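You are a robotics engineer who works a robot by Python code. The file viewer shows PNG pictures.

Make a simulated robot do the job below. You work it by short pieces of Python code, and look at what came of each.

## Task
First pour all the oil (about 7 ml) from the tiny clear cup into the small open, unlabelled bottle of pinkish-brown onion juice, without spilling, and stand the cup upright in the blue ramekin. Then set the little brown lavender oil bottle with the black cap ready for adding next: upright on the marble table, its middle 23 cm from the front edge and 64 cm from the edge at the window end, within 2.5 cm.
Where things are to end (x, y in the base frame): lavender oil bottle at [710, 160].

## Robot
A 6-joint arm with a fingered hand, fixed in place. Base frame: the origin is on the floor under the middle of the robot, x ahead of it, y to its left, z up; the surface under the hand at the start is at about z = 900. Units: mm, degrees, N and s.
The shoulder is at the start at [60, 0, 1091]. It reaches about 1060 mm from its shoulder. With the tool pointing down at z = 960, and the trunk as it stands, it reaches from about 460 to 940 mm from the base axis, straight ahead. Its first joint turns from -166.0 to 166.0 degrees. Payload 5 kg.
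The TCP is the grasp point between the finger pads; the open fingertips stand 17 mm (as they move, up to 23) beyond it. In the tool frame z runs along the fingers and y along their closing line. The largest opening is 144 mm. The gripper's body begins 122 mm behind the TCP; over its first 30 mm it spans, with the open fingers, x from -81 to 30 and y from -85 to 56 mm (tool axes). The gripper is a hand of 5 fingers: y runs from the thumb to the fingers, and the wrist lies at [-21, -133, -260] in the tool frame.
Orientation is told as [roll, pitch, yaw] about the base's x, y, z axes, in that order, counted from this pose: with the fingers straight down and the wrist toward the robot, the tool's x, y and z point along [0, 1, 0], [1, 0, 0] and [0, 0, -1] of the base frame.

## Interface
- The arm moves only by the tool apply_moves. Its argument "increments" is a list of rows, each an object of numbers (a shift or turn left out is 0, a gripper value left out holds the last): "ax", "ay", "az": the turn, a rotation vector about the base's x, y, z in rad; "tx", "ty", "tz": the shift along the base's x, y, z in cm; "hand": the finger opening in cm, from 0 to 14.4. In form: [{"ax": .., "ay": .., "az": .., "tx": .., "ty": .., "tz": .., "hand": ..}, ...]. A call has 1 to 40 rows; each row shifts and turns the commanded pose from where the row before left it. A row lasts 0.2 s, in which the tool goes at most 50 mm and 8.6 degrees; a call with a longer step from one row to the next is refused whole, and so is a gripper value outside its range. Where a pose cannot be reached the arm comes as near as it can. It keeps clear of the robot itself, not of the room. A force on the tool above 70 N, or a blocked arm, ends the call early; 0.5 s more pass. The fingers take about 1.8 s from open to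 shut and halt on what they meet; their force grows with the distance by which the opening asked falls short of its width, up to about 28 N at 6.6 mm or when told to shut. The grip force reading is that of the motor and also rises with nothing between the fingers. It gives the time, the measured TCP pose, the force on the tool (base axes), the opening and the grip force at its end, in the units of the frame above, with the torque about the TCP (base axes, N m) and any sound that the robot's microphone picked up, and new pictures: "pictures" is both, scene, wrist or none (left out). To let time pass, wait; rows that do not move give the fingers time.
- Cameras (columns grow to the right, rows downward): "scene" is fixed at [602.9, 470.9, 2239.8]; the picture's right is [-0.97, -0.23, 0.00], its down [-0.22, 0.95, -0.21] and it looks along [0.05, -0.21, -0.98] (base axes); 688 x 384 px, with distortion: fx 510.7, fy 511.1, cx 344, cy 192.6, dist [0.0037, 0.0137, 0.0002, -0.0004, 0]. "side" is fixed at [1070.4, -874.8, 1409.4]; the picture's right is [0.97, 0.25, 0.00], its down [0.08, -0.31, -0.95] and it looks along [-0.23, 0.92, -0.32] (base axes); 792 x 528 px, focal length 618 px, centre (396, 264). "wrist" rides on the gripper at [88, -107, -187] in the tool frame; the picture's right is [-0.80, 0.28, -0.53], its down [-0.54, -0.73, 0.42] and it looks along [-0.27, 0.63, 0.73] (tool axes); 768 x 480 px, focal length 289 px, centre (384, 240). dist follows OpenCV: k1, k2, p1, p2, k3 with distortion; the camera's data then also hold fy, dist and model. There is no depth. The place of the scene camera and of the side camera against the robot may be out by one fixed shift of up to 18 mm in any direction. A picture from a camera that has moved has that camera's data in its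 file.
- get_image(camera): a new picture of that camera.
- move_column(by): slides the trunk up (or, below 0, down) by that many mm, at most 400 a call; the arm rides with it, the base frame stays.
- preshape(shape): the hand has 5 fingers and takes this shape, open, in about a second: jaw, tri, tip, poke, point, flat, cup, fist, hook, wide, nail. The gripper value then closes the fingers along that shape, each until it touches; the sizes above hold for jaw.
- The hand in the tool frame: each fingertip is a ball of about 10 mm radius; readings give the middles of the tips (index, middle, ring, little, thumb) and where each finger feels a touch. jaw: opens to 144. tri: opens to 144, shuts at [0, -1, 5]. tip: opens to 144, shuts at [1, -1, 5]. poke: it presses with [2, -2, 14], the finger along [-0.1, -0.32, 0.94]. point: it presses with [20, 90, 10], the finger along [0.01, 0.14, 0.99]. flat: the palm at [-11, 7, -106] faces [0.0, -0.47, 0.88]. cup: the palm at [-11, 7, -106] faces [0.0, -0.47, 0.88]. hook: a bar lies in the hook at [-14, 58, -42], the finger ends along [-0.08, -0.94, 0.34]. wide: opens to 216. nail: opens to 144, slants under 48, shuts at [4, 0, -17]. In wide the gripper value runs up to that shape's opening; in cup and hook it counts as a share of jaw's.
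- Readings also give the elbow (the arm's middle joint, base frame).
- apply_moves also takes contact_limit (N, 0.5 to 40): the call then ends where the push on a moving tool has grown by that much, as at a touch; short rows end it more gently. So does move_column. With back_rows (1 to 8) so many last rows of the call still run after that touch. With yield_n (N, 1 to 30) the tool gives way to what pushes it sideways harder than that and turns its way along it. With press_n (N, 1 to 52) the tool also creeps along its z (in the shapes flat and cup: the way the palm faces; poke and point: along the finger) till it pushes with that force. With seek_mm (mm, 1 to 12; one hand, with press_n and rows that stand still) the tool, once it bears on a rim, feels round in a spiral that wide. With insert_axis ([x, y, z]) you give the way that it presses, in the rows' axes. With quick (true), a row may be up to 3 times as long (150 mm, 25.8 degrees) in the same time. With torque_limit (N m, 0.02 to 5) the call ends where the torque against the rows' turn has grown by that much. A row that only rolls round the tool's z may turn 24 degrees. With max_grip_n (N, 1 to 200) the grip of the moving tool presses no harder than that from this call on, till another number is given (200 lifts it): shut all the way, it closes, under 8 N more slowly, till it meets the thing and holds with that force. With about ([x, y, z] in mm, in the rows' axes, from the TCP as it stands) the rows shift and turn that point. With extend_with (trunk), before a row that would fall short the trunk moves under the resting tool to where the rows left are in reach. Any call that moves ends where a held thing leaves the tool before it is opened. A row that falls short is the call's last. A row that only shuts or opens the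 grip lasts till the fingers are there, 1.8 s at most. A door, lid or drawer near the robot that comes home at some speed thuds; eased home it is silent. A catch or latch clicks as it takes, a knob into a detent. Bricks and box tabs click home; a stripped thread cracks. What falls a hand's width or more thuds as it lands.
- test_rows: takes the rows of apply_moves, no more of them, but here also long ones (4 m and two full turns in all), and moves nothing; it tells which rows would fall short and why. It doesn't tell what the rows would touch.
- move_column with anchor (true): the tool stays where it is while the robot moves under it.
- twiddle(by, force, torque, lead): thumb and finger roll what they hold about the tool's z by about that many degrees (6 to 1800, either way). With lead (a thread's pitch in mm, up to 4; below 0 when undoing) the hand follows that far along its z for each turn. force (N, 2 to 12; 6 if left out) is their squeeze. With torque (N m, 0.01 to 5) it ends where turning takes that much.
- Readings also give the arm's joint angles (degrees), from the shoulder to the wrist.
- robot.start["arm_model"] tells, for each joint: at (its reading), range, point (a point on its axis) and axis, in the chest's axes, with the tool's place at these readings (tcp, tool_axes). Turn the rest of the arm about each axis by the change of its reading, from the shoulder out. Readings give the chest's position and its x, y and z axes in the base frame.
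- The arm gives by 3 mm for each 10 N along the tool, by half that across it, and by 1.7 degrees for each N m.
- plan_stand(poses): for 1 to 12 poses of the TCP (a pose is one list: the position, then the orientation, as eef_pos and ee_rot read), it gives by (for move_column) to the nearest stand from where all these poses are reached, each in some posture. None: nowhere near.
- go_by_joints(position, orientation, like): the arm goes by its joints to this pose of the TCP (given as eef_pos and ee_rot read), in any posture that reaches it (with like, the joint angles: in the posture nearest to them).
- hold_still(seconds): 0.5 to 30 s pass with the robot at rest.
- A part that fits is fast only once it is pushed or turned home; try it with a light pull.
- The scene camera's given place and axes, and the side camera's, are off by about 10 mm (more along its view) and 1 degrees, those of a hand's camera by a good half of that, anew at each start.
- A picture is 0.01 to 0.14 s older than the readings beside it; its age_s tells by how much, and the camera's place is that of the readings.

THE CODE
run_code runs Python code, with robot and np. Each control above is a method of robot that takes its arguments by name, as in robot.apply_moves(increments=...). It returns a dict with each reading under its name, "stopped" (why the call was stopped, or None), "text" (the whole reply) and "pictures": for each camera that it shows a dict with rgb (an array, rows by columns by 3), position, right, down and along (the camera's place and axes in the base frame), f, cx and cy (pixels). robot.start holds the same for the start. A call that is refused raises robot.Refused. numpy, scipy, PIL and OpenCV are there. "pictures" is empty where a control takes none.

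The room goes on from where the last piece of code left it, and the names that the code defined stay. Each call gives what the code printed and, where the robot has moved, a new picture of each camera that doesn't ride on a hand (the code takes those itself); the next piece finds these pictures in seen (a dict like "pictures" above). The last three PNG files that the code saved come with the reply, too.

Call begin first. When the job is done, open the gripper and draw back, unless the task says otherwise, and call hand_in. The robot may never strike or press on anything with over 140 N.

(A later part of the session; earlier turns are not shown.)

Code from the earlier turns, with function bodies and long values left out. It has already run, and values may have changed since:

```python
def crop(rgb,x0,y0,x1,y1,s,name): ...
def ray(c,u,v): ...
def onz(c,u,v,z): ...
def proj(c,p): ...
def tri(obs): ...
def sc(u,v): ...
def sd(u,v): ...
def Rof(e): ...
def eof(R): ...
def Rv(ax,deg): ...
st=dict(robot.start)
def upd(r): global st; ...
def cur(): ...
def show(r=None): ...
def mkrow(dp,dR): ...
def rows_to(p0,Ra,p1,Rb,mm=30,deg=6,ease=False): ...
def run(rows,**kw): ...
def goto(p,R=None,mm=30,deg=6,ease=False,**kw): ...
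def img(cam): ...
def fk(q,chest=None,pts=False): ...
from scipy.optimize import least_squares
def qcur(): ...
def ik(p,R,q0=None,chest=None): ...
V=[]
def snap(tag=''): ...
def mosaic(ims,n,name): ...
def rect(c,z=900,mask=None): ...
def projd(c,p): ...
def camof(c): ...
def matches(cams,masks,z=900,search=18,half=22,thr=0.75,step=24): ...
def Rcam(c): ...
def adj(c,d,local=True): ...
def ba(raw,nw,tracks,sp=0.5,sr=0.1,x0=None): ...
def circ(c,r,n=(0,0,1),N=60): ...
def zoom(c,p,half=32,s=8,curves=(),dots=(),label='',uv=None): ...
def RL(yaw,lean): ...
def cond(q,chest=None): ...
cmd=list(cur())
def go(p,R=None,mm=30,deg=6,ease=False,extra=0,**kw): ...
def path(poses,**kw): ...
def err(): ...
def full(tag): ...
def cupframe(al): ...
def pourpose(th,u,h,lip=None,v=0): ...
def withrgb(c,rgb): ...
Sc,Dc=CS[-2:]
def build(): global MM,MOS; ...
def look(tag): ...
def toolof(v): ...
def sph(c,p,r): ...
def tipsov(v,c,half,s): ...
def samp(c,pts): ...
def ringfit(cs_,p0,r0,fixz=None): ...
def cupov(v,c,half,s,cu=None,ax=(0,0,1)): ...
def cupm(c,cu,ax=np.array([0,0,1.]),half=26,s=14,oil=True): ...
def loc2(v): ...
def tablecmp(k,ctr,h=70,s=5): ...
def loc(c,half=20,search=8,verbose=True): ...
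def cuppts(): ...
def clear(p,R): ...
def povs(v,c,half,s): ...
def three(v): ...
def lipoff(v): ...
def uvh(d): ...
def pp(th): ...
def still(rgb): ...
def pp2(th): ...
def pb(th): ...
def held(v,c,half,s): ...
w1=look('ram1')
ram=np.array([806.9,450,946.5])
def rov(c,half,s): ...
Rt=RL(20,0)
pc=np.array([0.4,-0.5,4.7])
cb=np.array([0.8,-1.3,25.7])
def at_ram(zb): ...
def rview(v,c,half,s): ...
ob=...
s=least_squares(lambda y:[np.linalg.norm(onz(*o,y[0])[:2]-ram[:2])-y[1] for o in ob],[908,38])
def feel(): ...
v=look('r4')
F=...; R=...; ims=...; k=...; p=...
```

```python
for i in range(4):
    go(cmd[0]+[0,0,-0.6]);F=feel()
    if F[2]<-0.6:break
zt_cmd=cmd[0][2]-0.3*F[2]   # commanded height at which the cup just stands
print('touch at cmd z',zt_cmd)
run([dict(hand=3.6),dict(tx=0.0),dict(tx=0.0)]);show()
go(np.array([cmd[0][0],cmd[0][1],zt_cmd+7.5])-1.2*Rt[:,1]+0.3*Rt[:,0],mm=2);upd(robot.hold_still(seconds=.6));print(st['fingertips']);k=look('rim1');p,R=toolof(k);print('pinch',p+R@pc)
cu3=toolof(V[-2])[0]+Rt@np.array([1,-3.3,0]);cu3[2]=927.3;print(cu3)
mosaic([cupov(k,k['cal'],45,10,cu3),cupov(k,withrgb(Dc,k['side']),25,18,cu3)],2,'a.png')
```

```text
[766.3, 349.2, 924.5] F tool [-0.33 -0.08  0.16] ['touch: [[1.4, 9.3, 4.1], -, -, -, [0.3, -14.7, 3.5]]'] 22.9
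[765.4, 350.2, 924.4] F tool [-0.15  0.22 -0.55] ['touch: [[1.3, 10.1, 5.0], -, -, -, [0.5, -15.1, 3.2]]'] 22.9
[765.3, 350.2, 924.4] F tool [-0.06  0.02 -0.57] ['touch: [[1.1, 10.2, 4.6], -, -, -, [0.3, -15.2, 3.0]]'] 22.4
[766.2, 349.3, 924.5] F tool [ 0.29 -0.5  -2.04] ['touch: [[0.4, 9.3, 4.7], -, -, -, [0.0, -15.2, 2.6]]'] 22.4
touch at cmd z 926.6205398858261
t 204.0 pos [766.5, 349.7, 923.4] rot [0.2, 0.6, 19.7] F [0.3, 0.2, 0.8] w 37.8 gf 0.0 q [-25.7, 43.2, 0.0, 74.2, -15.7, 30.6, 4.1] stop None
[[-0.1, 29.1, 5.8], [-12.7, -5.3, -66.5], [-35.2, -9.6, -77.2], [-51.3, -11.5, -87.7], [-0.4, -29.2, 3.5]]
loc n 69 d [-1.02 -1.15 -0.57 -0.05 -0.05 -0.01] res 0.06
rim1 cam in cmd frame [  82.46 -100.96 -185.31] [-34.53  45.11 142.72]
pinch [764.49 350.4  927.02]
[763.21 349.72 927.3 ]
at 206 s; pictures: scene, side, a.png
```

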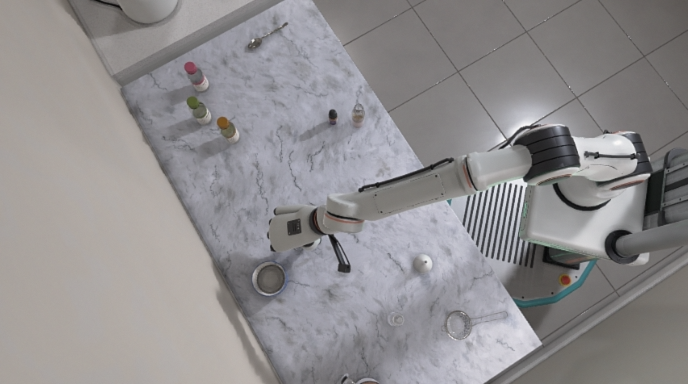

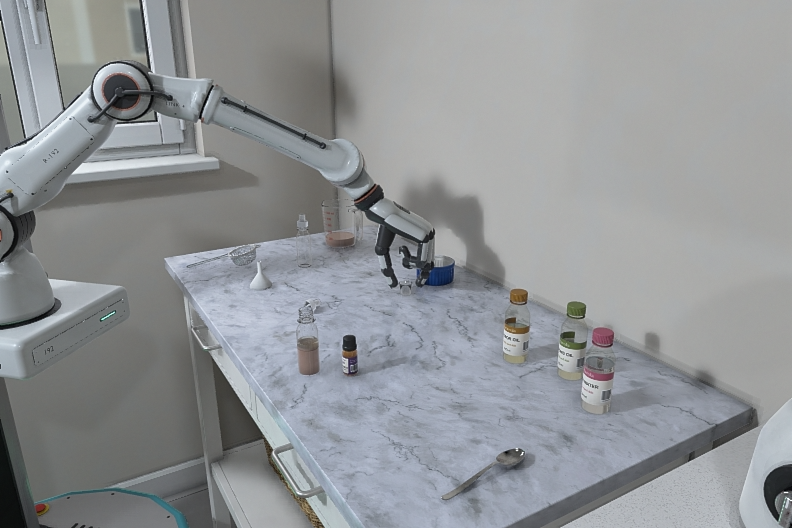

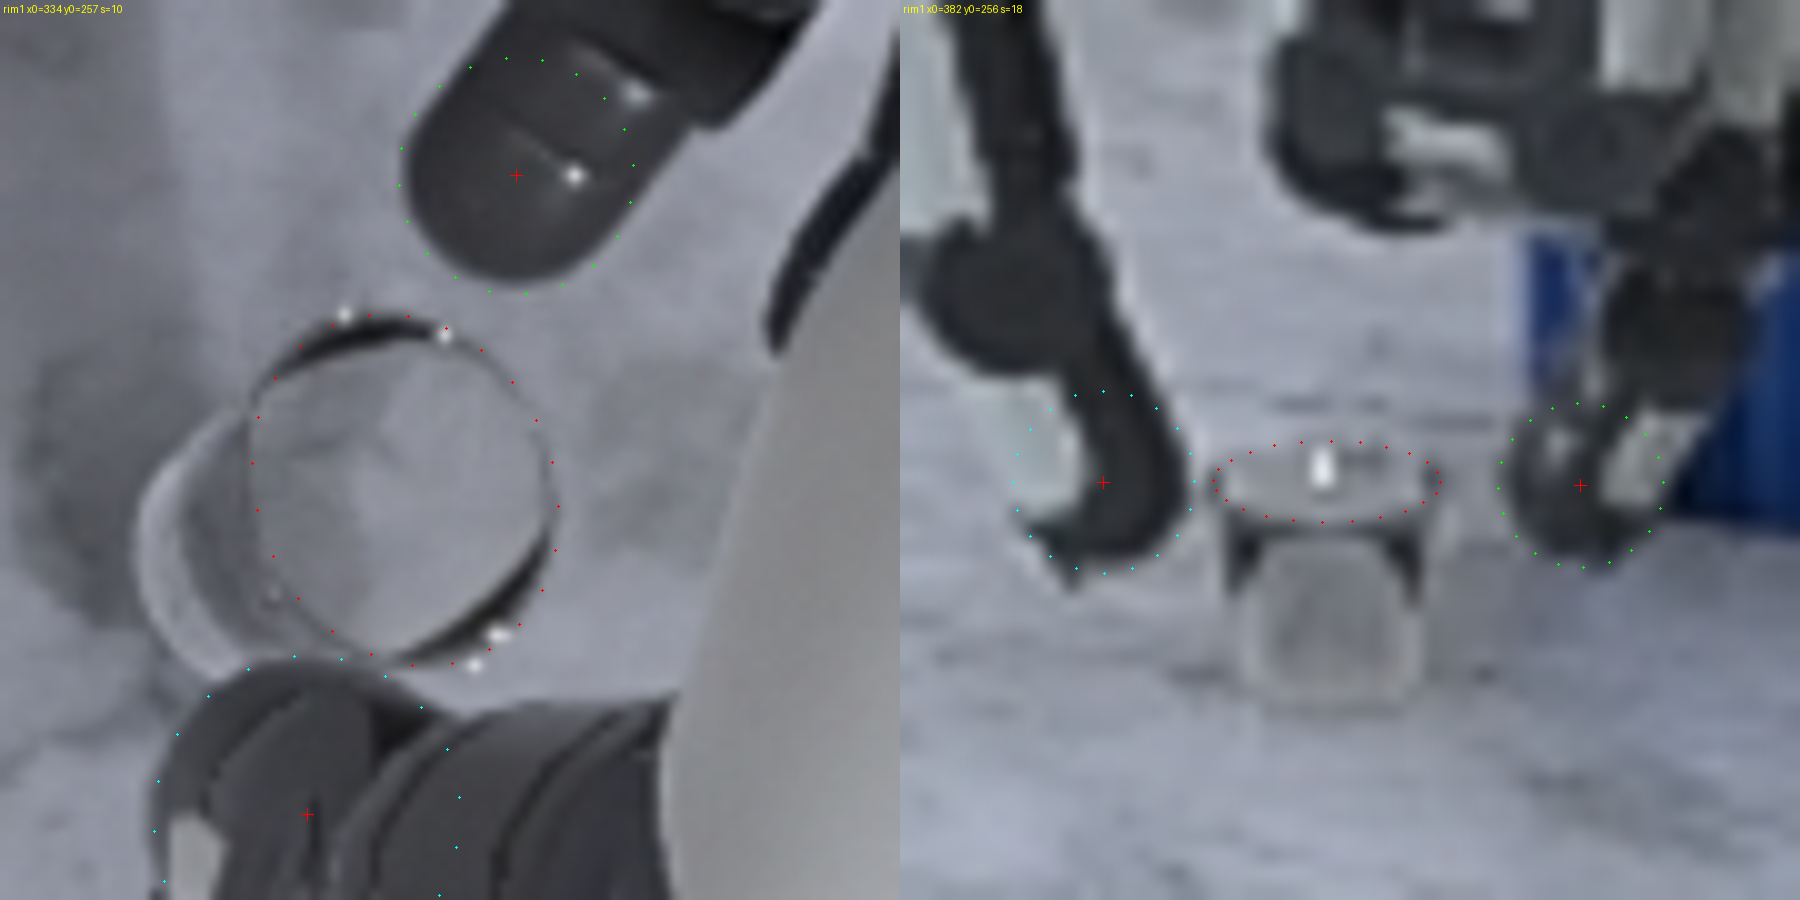

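```python
go(cmd[0]+[0,0,0.8]-0.5*Rt[:,1])
r=run([dict(hand=0.0),dict(tx=0.0),dict(tx=0.0)],max_grip_n=3);F=feel();print(st['fingertips'],st['grasp_force']);j0=look('rim2');p,R=toolof(j0);print('pinch',p+R@pc,'tcp',p)
go(cmd[0]+[0,0,4],mm=1.5);F=feel();j1=look('rim3')
upd(robot.hold_still(seconds=8));F=feel();j2=look('rim4');print(st['fingertips'],st['grasp_force'])
mosaic([zoom(k['cal'],None,30,10,uv=(372,305),label=k['tag']) for k in (j0,j1,j2)]+[zoom(withrgb(Dc,k['side']),cu3,20,15) for k in (j0,j1,j2)],3,'a.png')
```

```text
[764.8, 349.2, 931.8] F tool [ 0.17  0.27 -0.15] ['touch: [[-0.2, 11.9, 4.9], -, -, -, [-0.2, -14.9, 6.2]]'] 23.1
[[0.8, 20.1, 5.8], [-11.8, -4.1, -74.7], [-34.9, -9.3, -87.1], [-51.8, -10.0, -94.5], [-0.5, -24.1, 4.3]] 2.6
loc n 69 d [ 0.06 -0.64 -0.26 -0.01 -0.01  0.06] res 0.05
rim2 cam in cmd frame [  82.01 -101.   -185.22] [-34.54  45.12 142.72]
pinch [764.15 349.79 927.75] tcp [764.8  349.6  932.44]
[764.1, 350.7, 935.6] F tool [ 0.01 -0.08 -0.21] ['touch: [[-0.6, 12.0, 5.1], -, -, -, [0.1, -16.3, 6.6]]'] 23.1
loc n 73 d [-0.8  -0.62  0.14 -0.    0.06 -0.1 ] res 0.07
rim3 cam in cmd frame [  82.44 -100.65 -184.56] [-34.55  45.16 142.71]
[764.1, 350.7, 935.6] F tool [-0.06 -0.2  -0.06] ['touch: [[0.4, 11.5, 6.0], -, -, -, [-0.5, -14.9, 7.7]]'] 23.2
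loc n 73 d [-0.78 -0.59  0.14  0.    0.06 -0.1 ] res 0.07
rim4 cam in cmd frame [  82.41 -100.67 -184.56] [-34.55  45.17 142.71]
[[0.8, 20.1, 5.8], [-11.8, -4.1, -74.7], [-34.8, -9.2, -87.1], [-51.6, -9.8, -95.5], [0.4, -24.3, 4.0]] 3.1
at 219 s; pictures: scene, side, a.png
```

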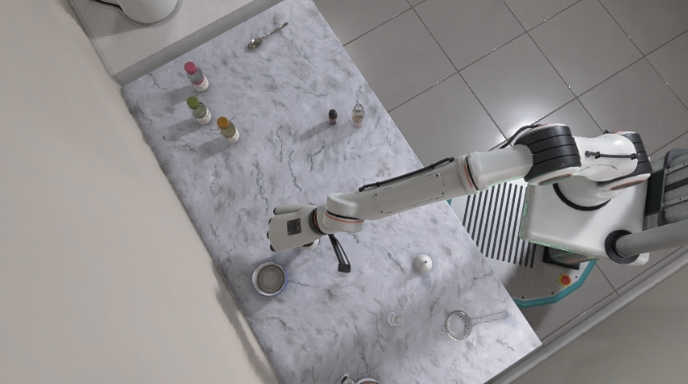

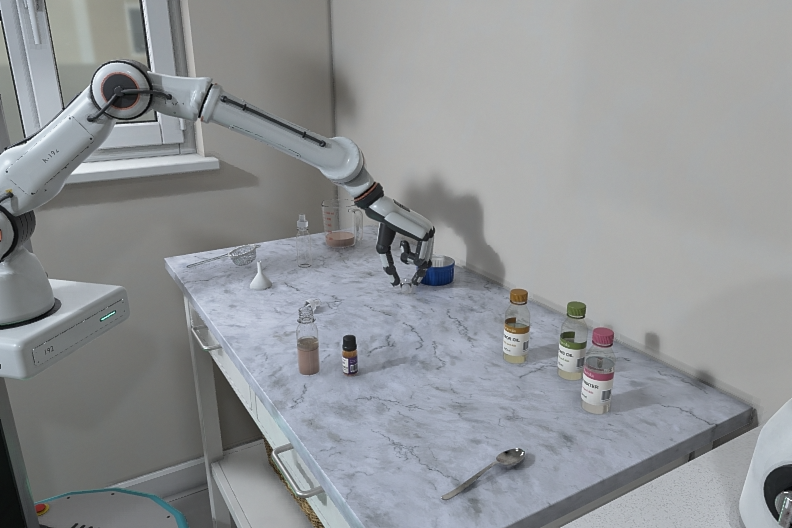

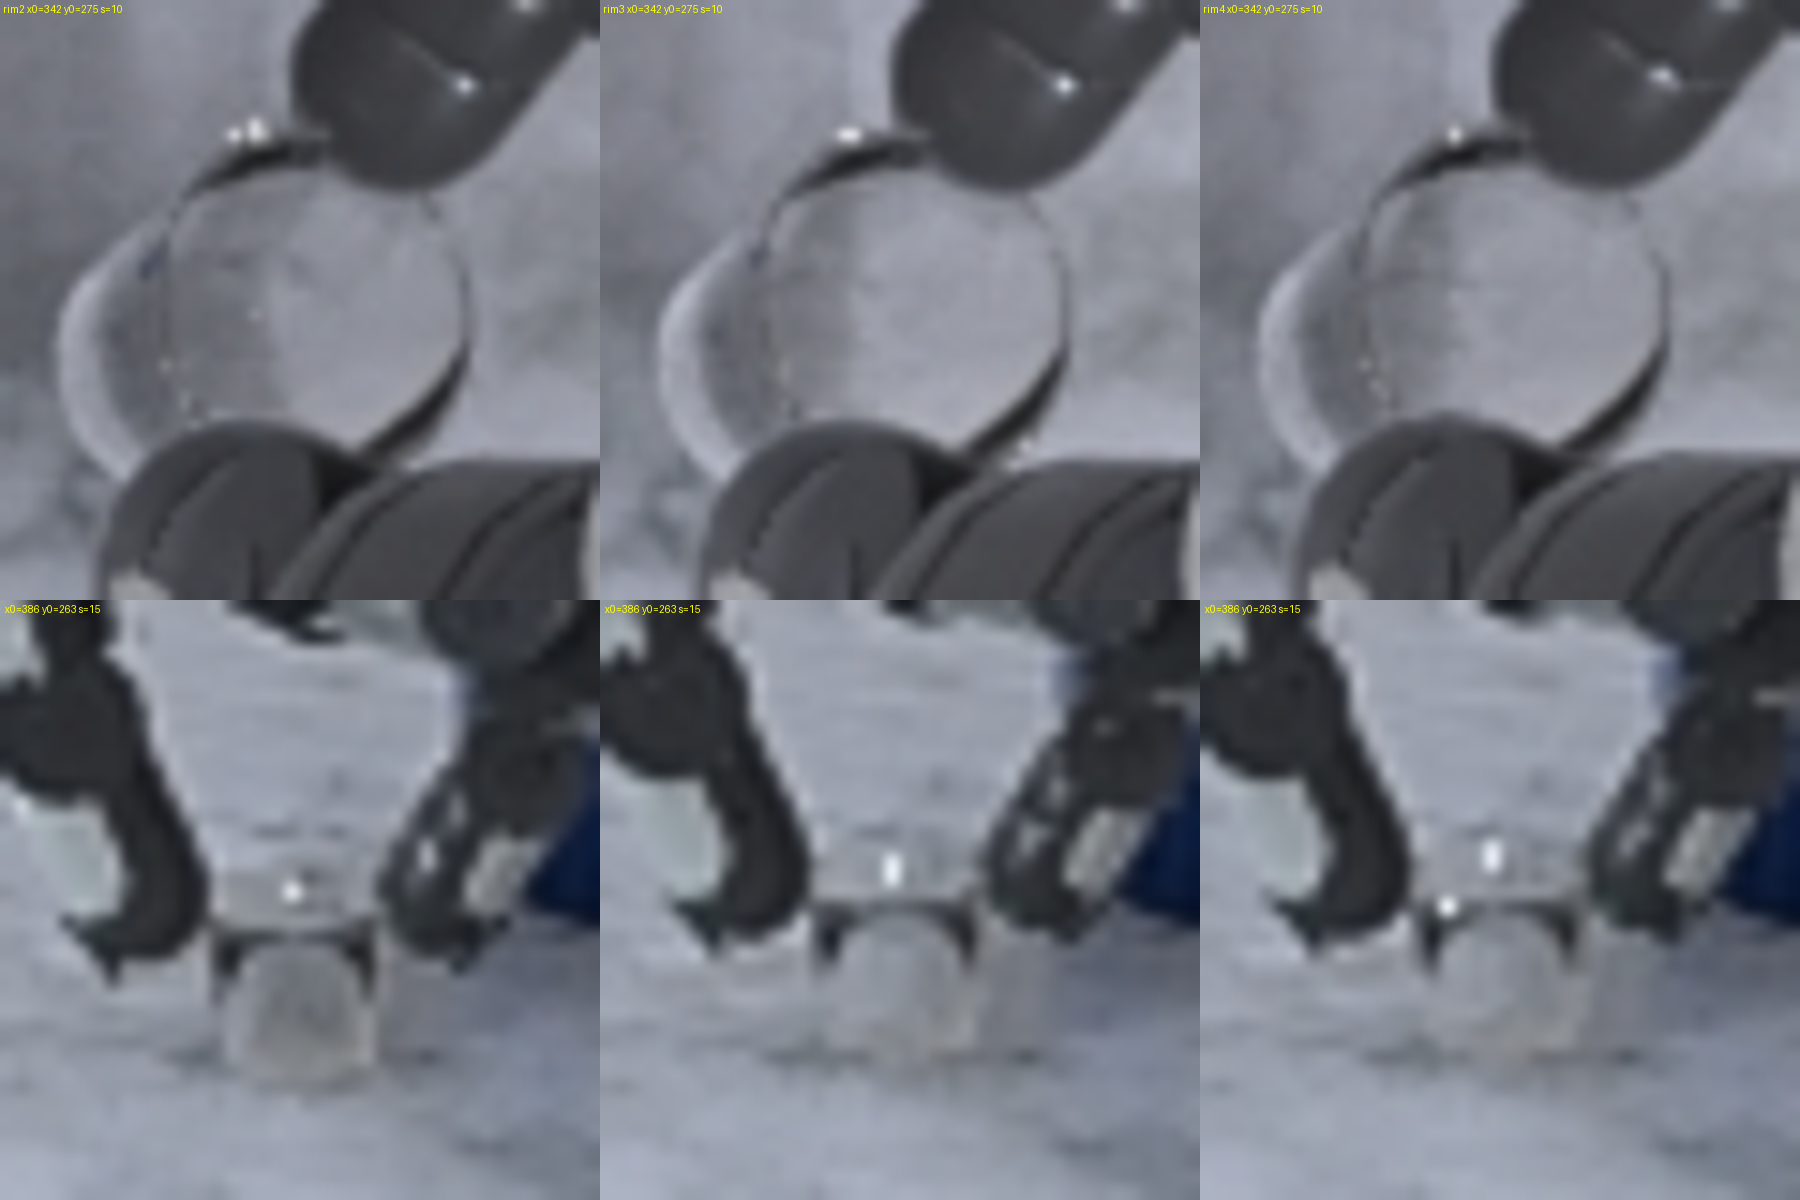

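```python
ram=np.array([808.9,450.8,946.5]);cb=np.array([0.5,0.2,32.6])
go(cmd[0]+[0,0,51],mm=7,ease=True);show()
go(at_ram(955)-[1.0,0.2,-1.8],Rt,mm=12,ease=True);upd(robot.hold_still(seconds=.6));v=look('q1')
p,R=toolof(v);off=p+R@cb-(cmd[0]+cmd[1]@cb);print('off',off,'base',p+R@cb,st['grip_width'])
go(at_ram(915)-off,Rt,mm=4,contact_limit=2.0);F=feel();v=look('q2');p,R=toolof(v);print('base',p+R@cb)
if np.linalg.norm(F)<0.7:
  for i in range(9):
    r=go(cmd[0]+[0,0,-1.0]);F=feel()
    if r['stopped'] or np.linalg.norm(F)>0.7: break
v=look('q3');p,R=toolof(v);print('base',p+R@cb,'tcp',p)
mosaic([rview(v,v['cal'],75,6),rview(v,withrgb(Dc,v['side']),30,15)],2,'a.png')
```

```text
t 221.8 pos [764.5, 349.4, 987.1] rot [0.2, 0.6, 19.7] F [-0.2, -0.4, -0.8] w 23.2 gf 2.9 q [-25.8, 39.2, 0.0, 71.5, -16.4, 38.4, 0.5] stop None
loc n 71 d [ 1.84  0.64  0.5  -0.04  0.03 -0.02] res 0.06
q1 cam in cmd frame [  82.21 -101.17 -184.62] [-34.78  45.55 142.54]
off [ 1.58  0.41 -2.27] base [809.48 451.01 954.53] 23.4
[808.0, 449.2, 947.0] F tool [-0.11  0.1   0.21] ['touch: [[0.3, 12.0, 5.1], -, -, -, [0.6, -14.2, 7.1]]'] 23.4
loc n 47 d [ 0.69 -0.33 -0.23 -0.04  0.05  0.01] res 0.06
q2 cam in cmd frame [  82.57 -101.51 -184.19] [-34.84  45.55 142.53]
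base [808.55 450.88 914.65]
[807.4, 450.3, 947.8] F tool [ 0.04 -0.13 -0.17] ['touch: [[1.5, 11.1, 5.1], -, -, -, [0.8, -15.8, 6.5]]'] 23.4
[807.6, 449.3, 944.1] F tool [ 0.23  0.48 -0.89] ['touch: [[-0.4, 12.5, 5.7], -, -, -, [0.1, -20.7, 5.0]]'] 23.4
loc n 46 d [-0.66 -0.31  0.6  -0.01  0.09  0.01] res 0.05
q3 cam in cmd frame [  81.94 -102.04 -184.35] [-34.79  45.56 142.55]
base [808.2  450.26 912.74] tcp [808.31 449.81 945.34]
at 232 s; pictures: scene, side, a.png
```

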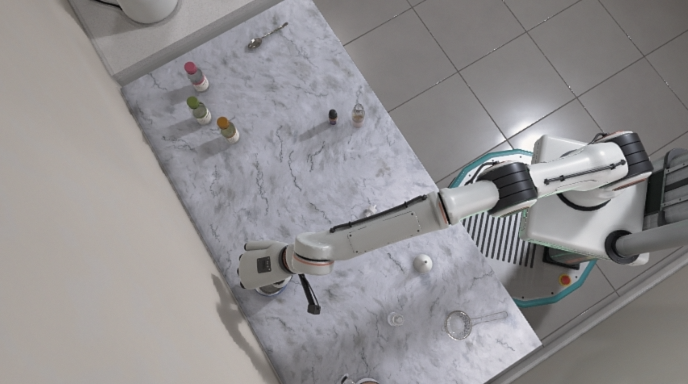

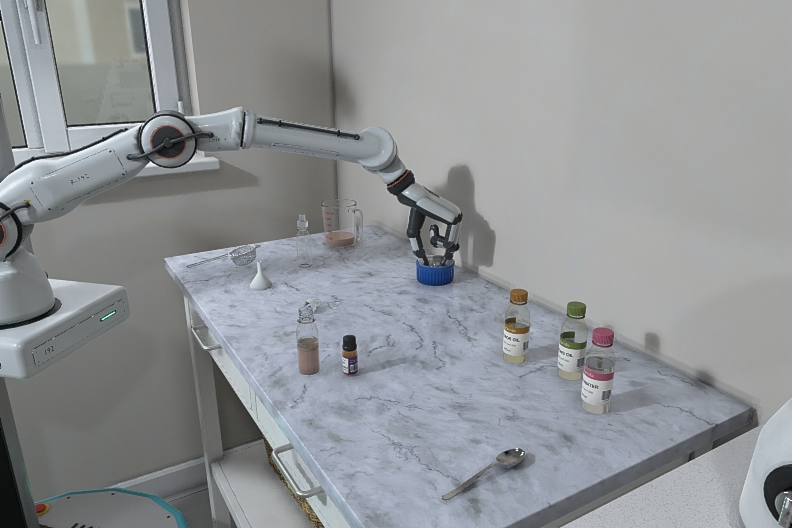

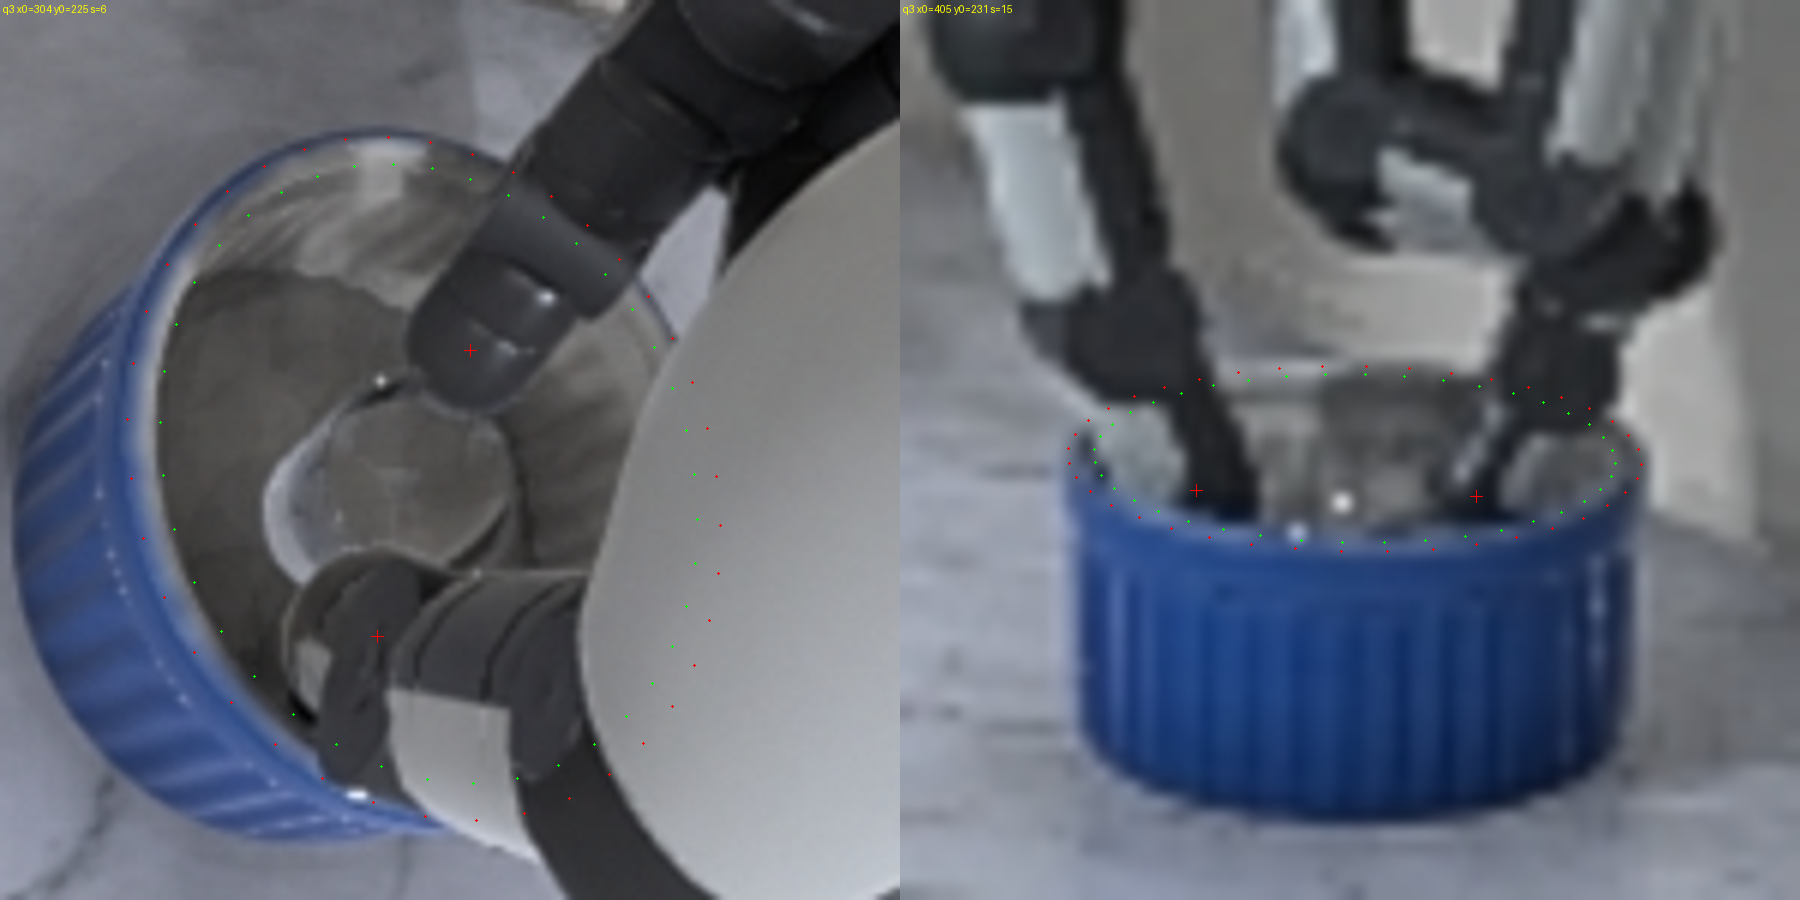

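```python
go(cmd[0]+[0,0,2]);go(cmd[0]+4.3*Rt[:,1]+0.3*Rt[:,0],mm=1.5);F=feel()
for i in range(10):
    r=go(cmd[0]+[0,0,-1.0]);F=feel()
    if r['stopped'] or np.linalg.norm(F)>0.7: break
v=look('q4');p,R=toolof(v);print('base',p+R@cb,'tcp',p)
mosaic([rview(v,v['cal'],75,6),rview(v,withrgb(Dc,v['side']),30,15)],2,'a.png')
```

```text
[812.0, 451.1, 946.1] F tool [-0.16  0.4  -0.35] ['touch: [[-0.5, 11.9, 5.6], -, -, -, [-0.4, -14.7, 6.9]]'] 23.4
[811.8, 453.7, 945.5] F tool [-0.24  0.17  0.09] ['touch: [[0.0, 11.5, 5.5], -, -, -, [-0.2, -15.5, 7.0]]'] 23.4
[812.1, 452.4, 944.3] F tool [-0.18 -0.35  0.13] ['touch: [[0.0, 12.2, 5.3], -, -, -, [0.0, -15.7, 7.5]]'] 23.4
[812.2, 452.5, 943.5] F tool [-0.31 -0.6  -0.77] ['touch: [[0.8, 16.4, 4.1], -, -, -, [-0.1, -15.5, 6.8]]'] 23.5
loc n 44 d [ 0.85  0.34 -0.01 -0.06  0.03 -0.06] res 0.05
q4 cam in cmd frame [  82.67 -101.73 -183.83] [-34.83  45.57 142.53]
base [812.28 452.73 911.29] tcp [812.38 452.29 943.9 ]
at 238 s; pictures: scene, side, a.png
```

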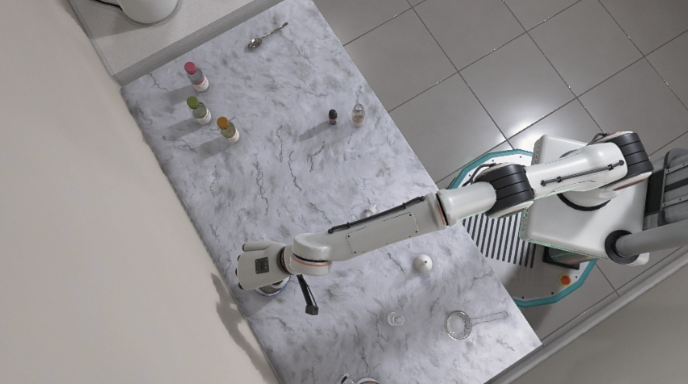

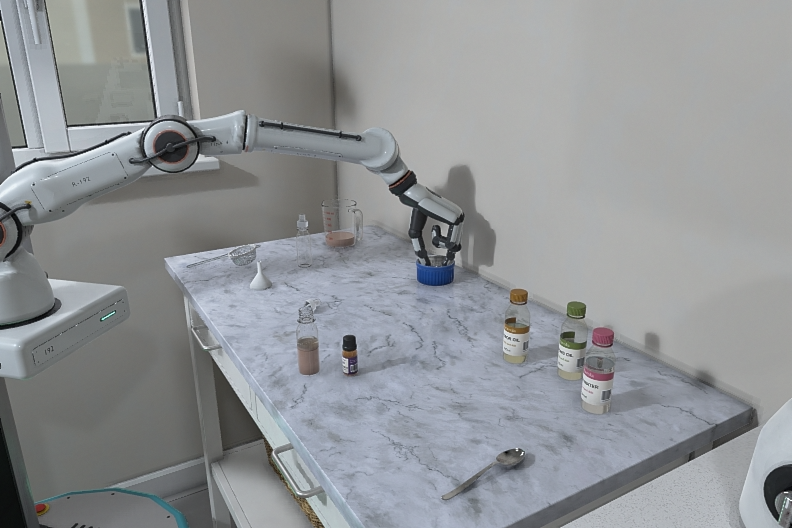

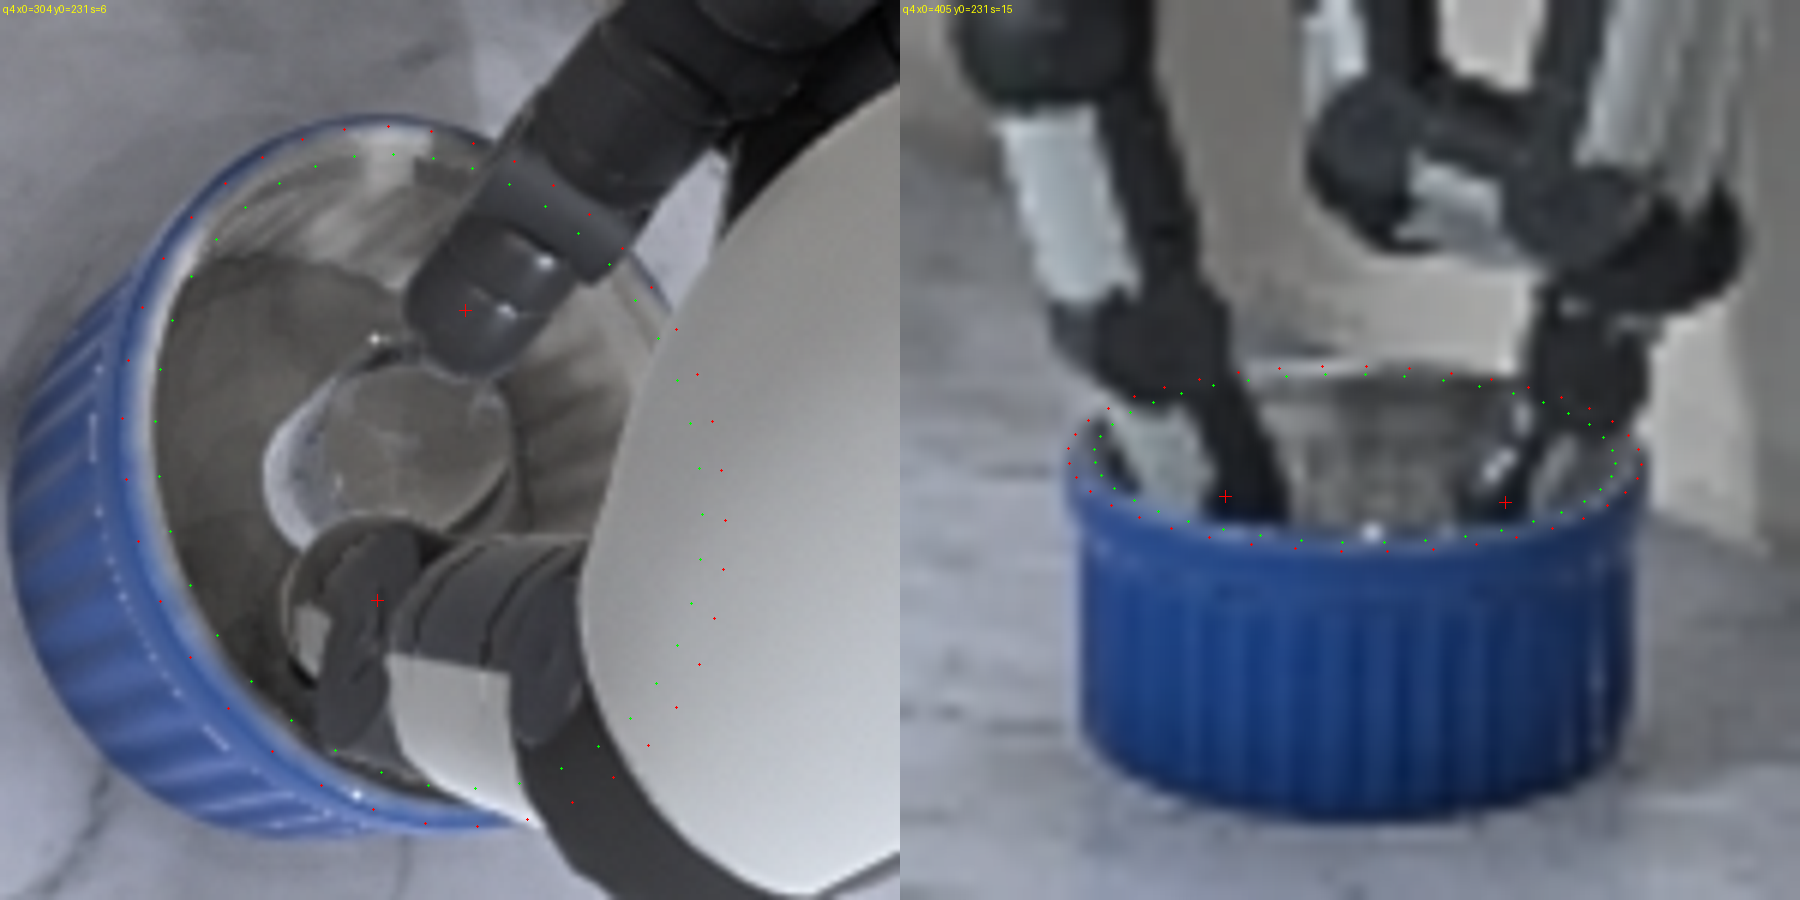

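```python
go(cmd[0]+[0,0,1.2]-2.7*Rt[:,1]-0.3*Rt[:,0]);F=feel();b4=look('q5');print('base',toolof(b4)[0]+toolof(b4)[1]@cb)
r=run([dict(hand=2.7),dict(tx=0.0),dict(tx=0.0)]);print(r['text']);F=feel();v=look('q6')
mosaic([zoom(k['cal'],None,70,6,uv=(372,300),label=k['tag']) for k in (b4,v)]+[zoom(withrgb(Dc,k['side']),ram,30,14) for k in (b4,v)],2,'a.png')
```

```text
[808.7, 451.3, 945.0] F tool [ 0.02 -0.2   0.05] ['touch: [[0.4, 11.5, 5.4], -, -, -, [0.3, -14.9, 6.7]]'] 23.5
loc n 47 d [ 0.8  -0.11  0.97  0.   -0.    0.03] res 0.06
q5 cam in cmd frame [  82.79 -102.22 -183.69] [-34.83  45.59 142.53]
base [809.38 451.49 912.36]
clock: 240.9
eef_pos: [808.8, 451.4, 945.1]
ee_rot: [-0.1, 0.2, 19.7]
contact_force: [1.3, 1.0, -0.1]
mean force: [0.5, 0.12, -0.15]
torque: [-0.01, 0.0, -0.02]
grip_width: 25.2
grasp_force: 0.1
shape: tip
fingertips: [[1.3, 22.3, 5.9], [-11.8, -4.1, -74.7], [-34.8, -9.2, -87.1], [-51.6, -9.8, -95.5], [-0.1, -25.2, 4.9]]
touch: [-, -, -, -, [0.2, -36.2, 0.3]]
joint angles: [-31.4, 60.7, 0.0, 40.3, -23.5, 50.2, 3.7]
elbow: [342.7, 169.8, 1247.6]
joints allow a turn about the tool's z of: [30.0, -30.0]
trunk travel left (down, up): [-520.0, 70.0]
chest position: [2.7, 1.4, 1108.0]
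chest axes: [[1.0, 0.0, -0.0018], [0.0, 1.0, -0.0017], [0.0018, 0.0017, 1.0]]
[808.8, 451.4, 945.1] F tool [-0.33  0.93 -0.43] ['touch: [-, -, -, -, [-0.9, -41.5, -1.1]]'] 26.9
loc n 47 d [ 0.66 -0.15  1.01 -0.    0.    0.02] res 0.06
q6 cam in cmd frame [  82.84 -102.02 -183.8 ] [-34.83  45.56 142.54]
at 242 s; pictures: scene, side, a.png
```

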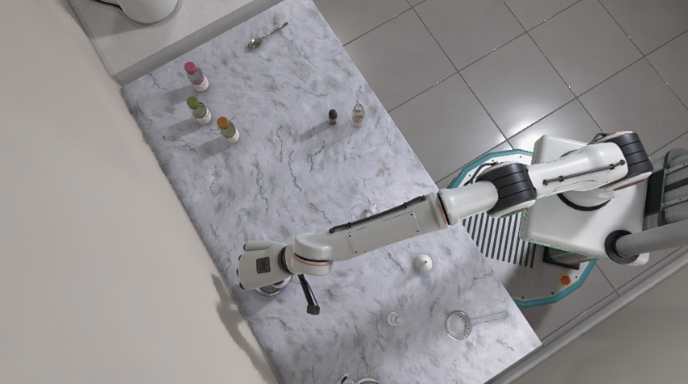

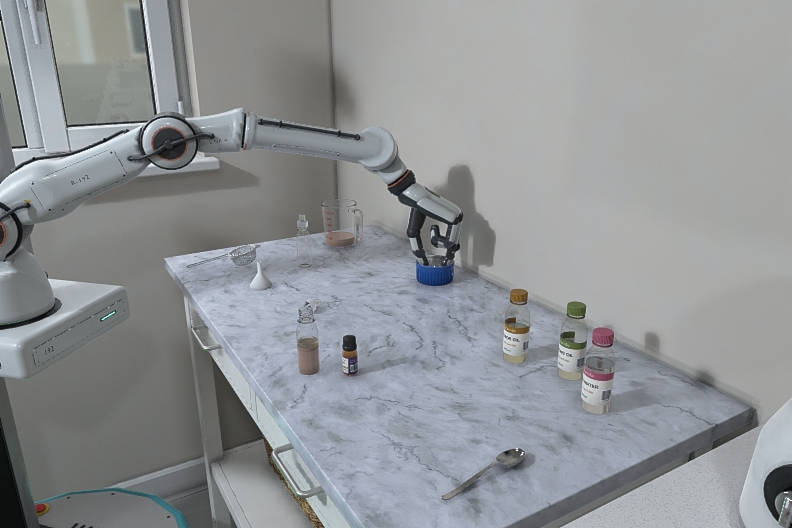

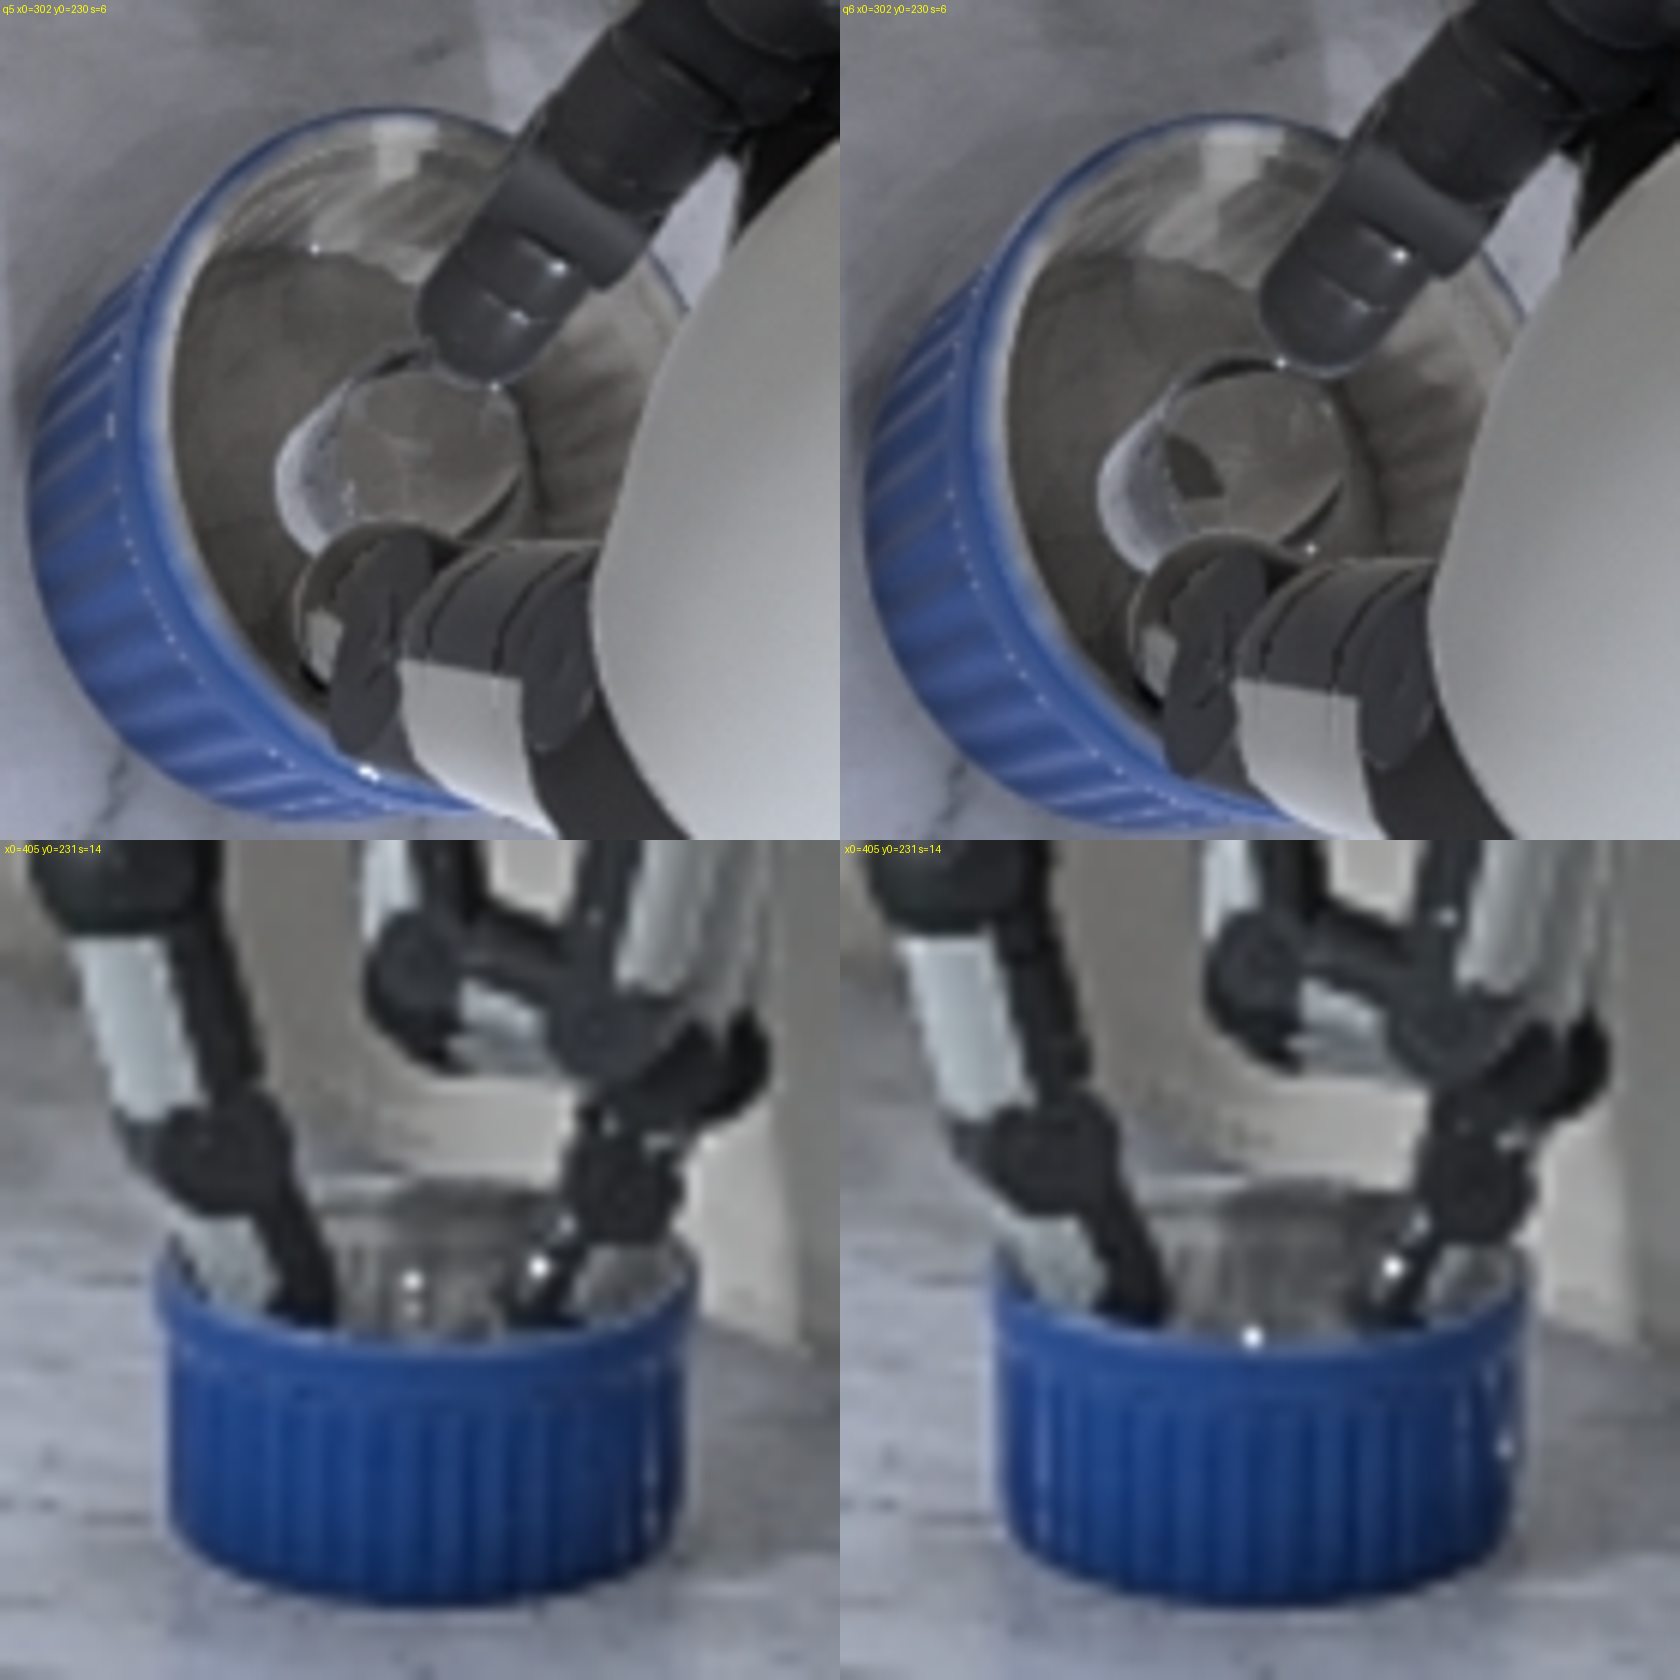

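```python
go(cmd[0]+[0,0,5]+0.6*Rt[:,1],mm=1.5);F=feel()
go(cmd[0]+[0,0,45],mm=8,ease=True);F=feel()
go([770,385,1030],Rof([0,12,20]),mm=20,ease=True);upd(robot.hold_still(seconds=.6));v=look('chk')
go([760,150,1070],Rof([0,0,20]),mm=30,ease=True);upd(robot.hold_still(seconds=.6));l1=look('lav1')
lav=tri([(Sc,)+sc(412,130)[1:],(Dc,)+sd(757,628)[1:]])[0];print(lav)
mosaic([zoom(v['cal'],ram-[0,0,20],60,7),zoom(withrgb(Sc,l1['scene']),ram,30,14)],2,'a.png')
def lavov(c,half,s,l=None):
    l=lav if l is None else l
    return zoom(c,[l[0],l[1],935],half,s,[circ(l,9.5,N=24),circ([l[0],l[1],900.5],12.5,N=24),circ([l[0],l[1],946],11.5,N=24)])
mosaic([lavov(V[2]['cal'],30,10),lavov(V[8]['cal'],30,10),lavov(V[5]['cal'],30,10),lavov(V[14]['cal'],38,8)[:600,:600],lavov(withrgb(Dc,l1['side']),30,10),lavov(withrgb(Sc,l1['scene']),15,20)],3,'b.png')
```

```text
[810.3, 451.3, 949.9] F tool [ 0.25 -0.21  0.2 ] [] 26.7
[808.4, 452.3, 994.7] F tool [-0.02  0.29 -0.15] [] 26.7
loc n 188 d [ 0.46 -0.23 -0.25  0.04  0.03  0.02] res 0.04
chk cam in cmd frame [  81.52 -102.34 -184.46] [-34.32  45.79 142.31]
loc n 324 d [ 0.26 -0.26  0.28  0.01 -0.02  0.  ] res 0.03
lav1 cam in cmd frame [  81.16 -102.03 -184.7 ] [-34.27  45.35 142.41]
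[756.41 -14.43 967.2 ]
at 253 s; pictures: scene, side, a.png, b.png
```

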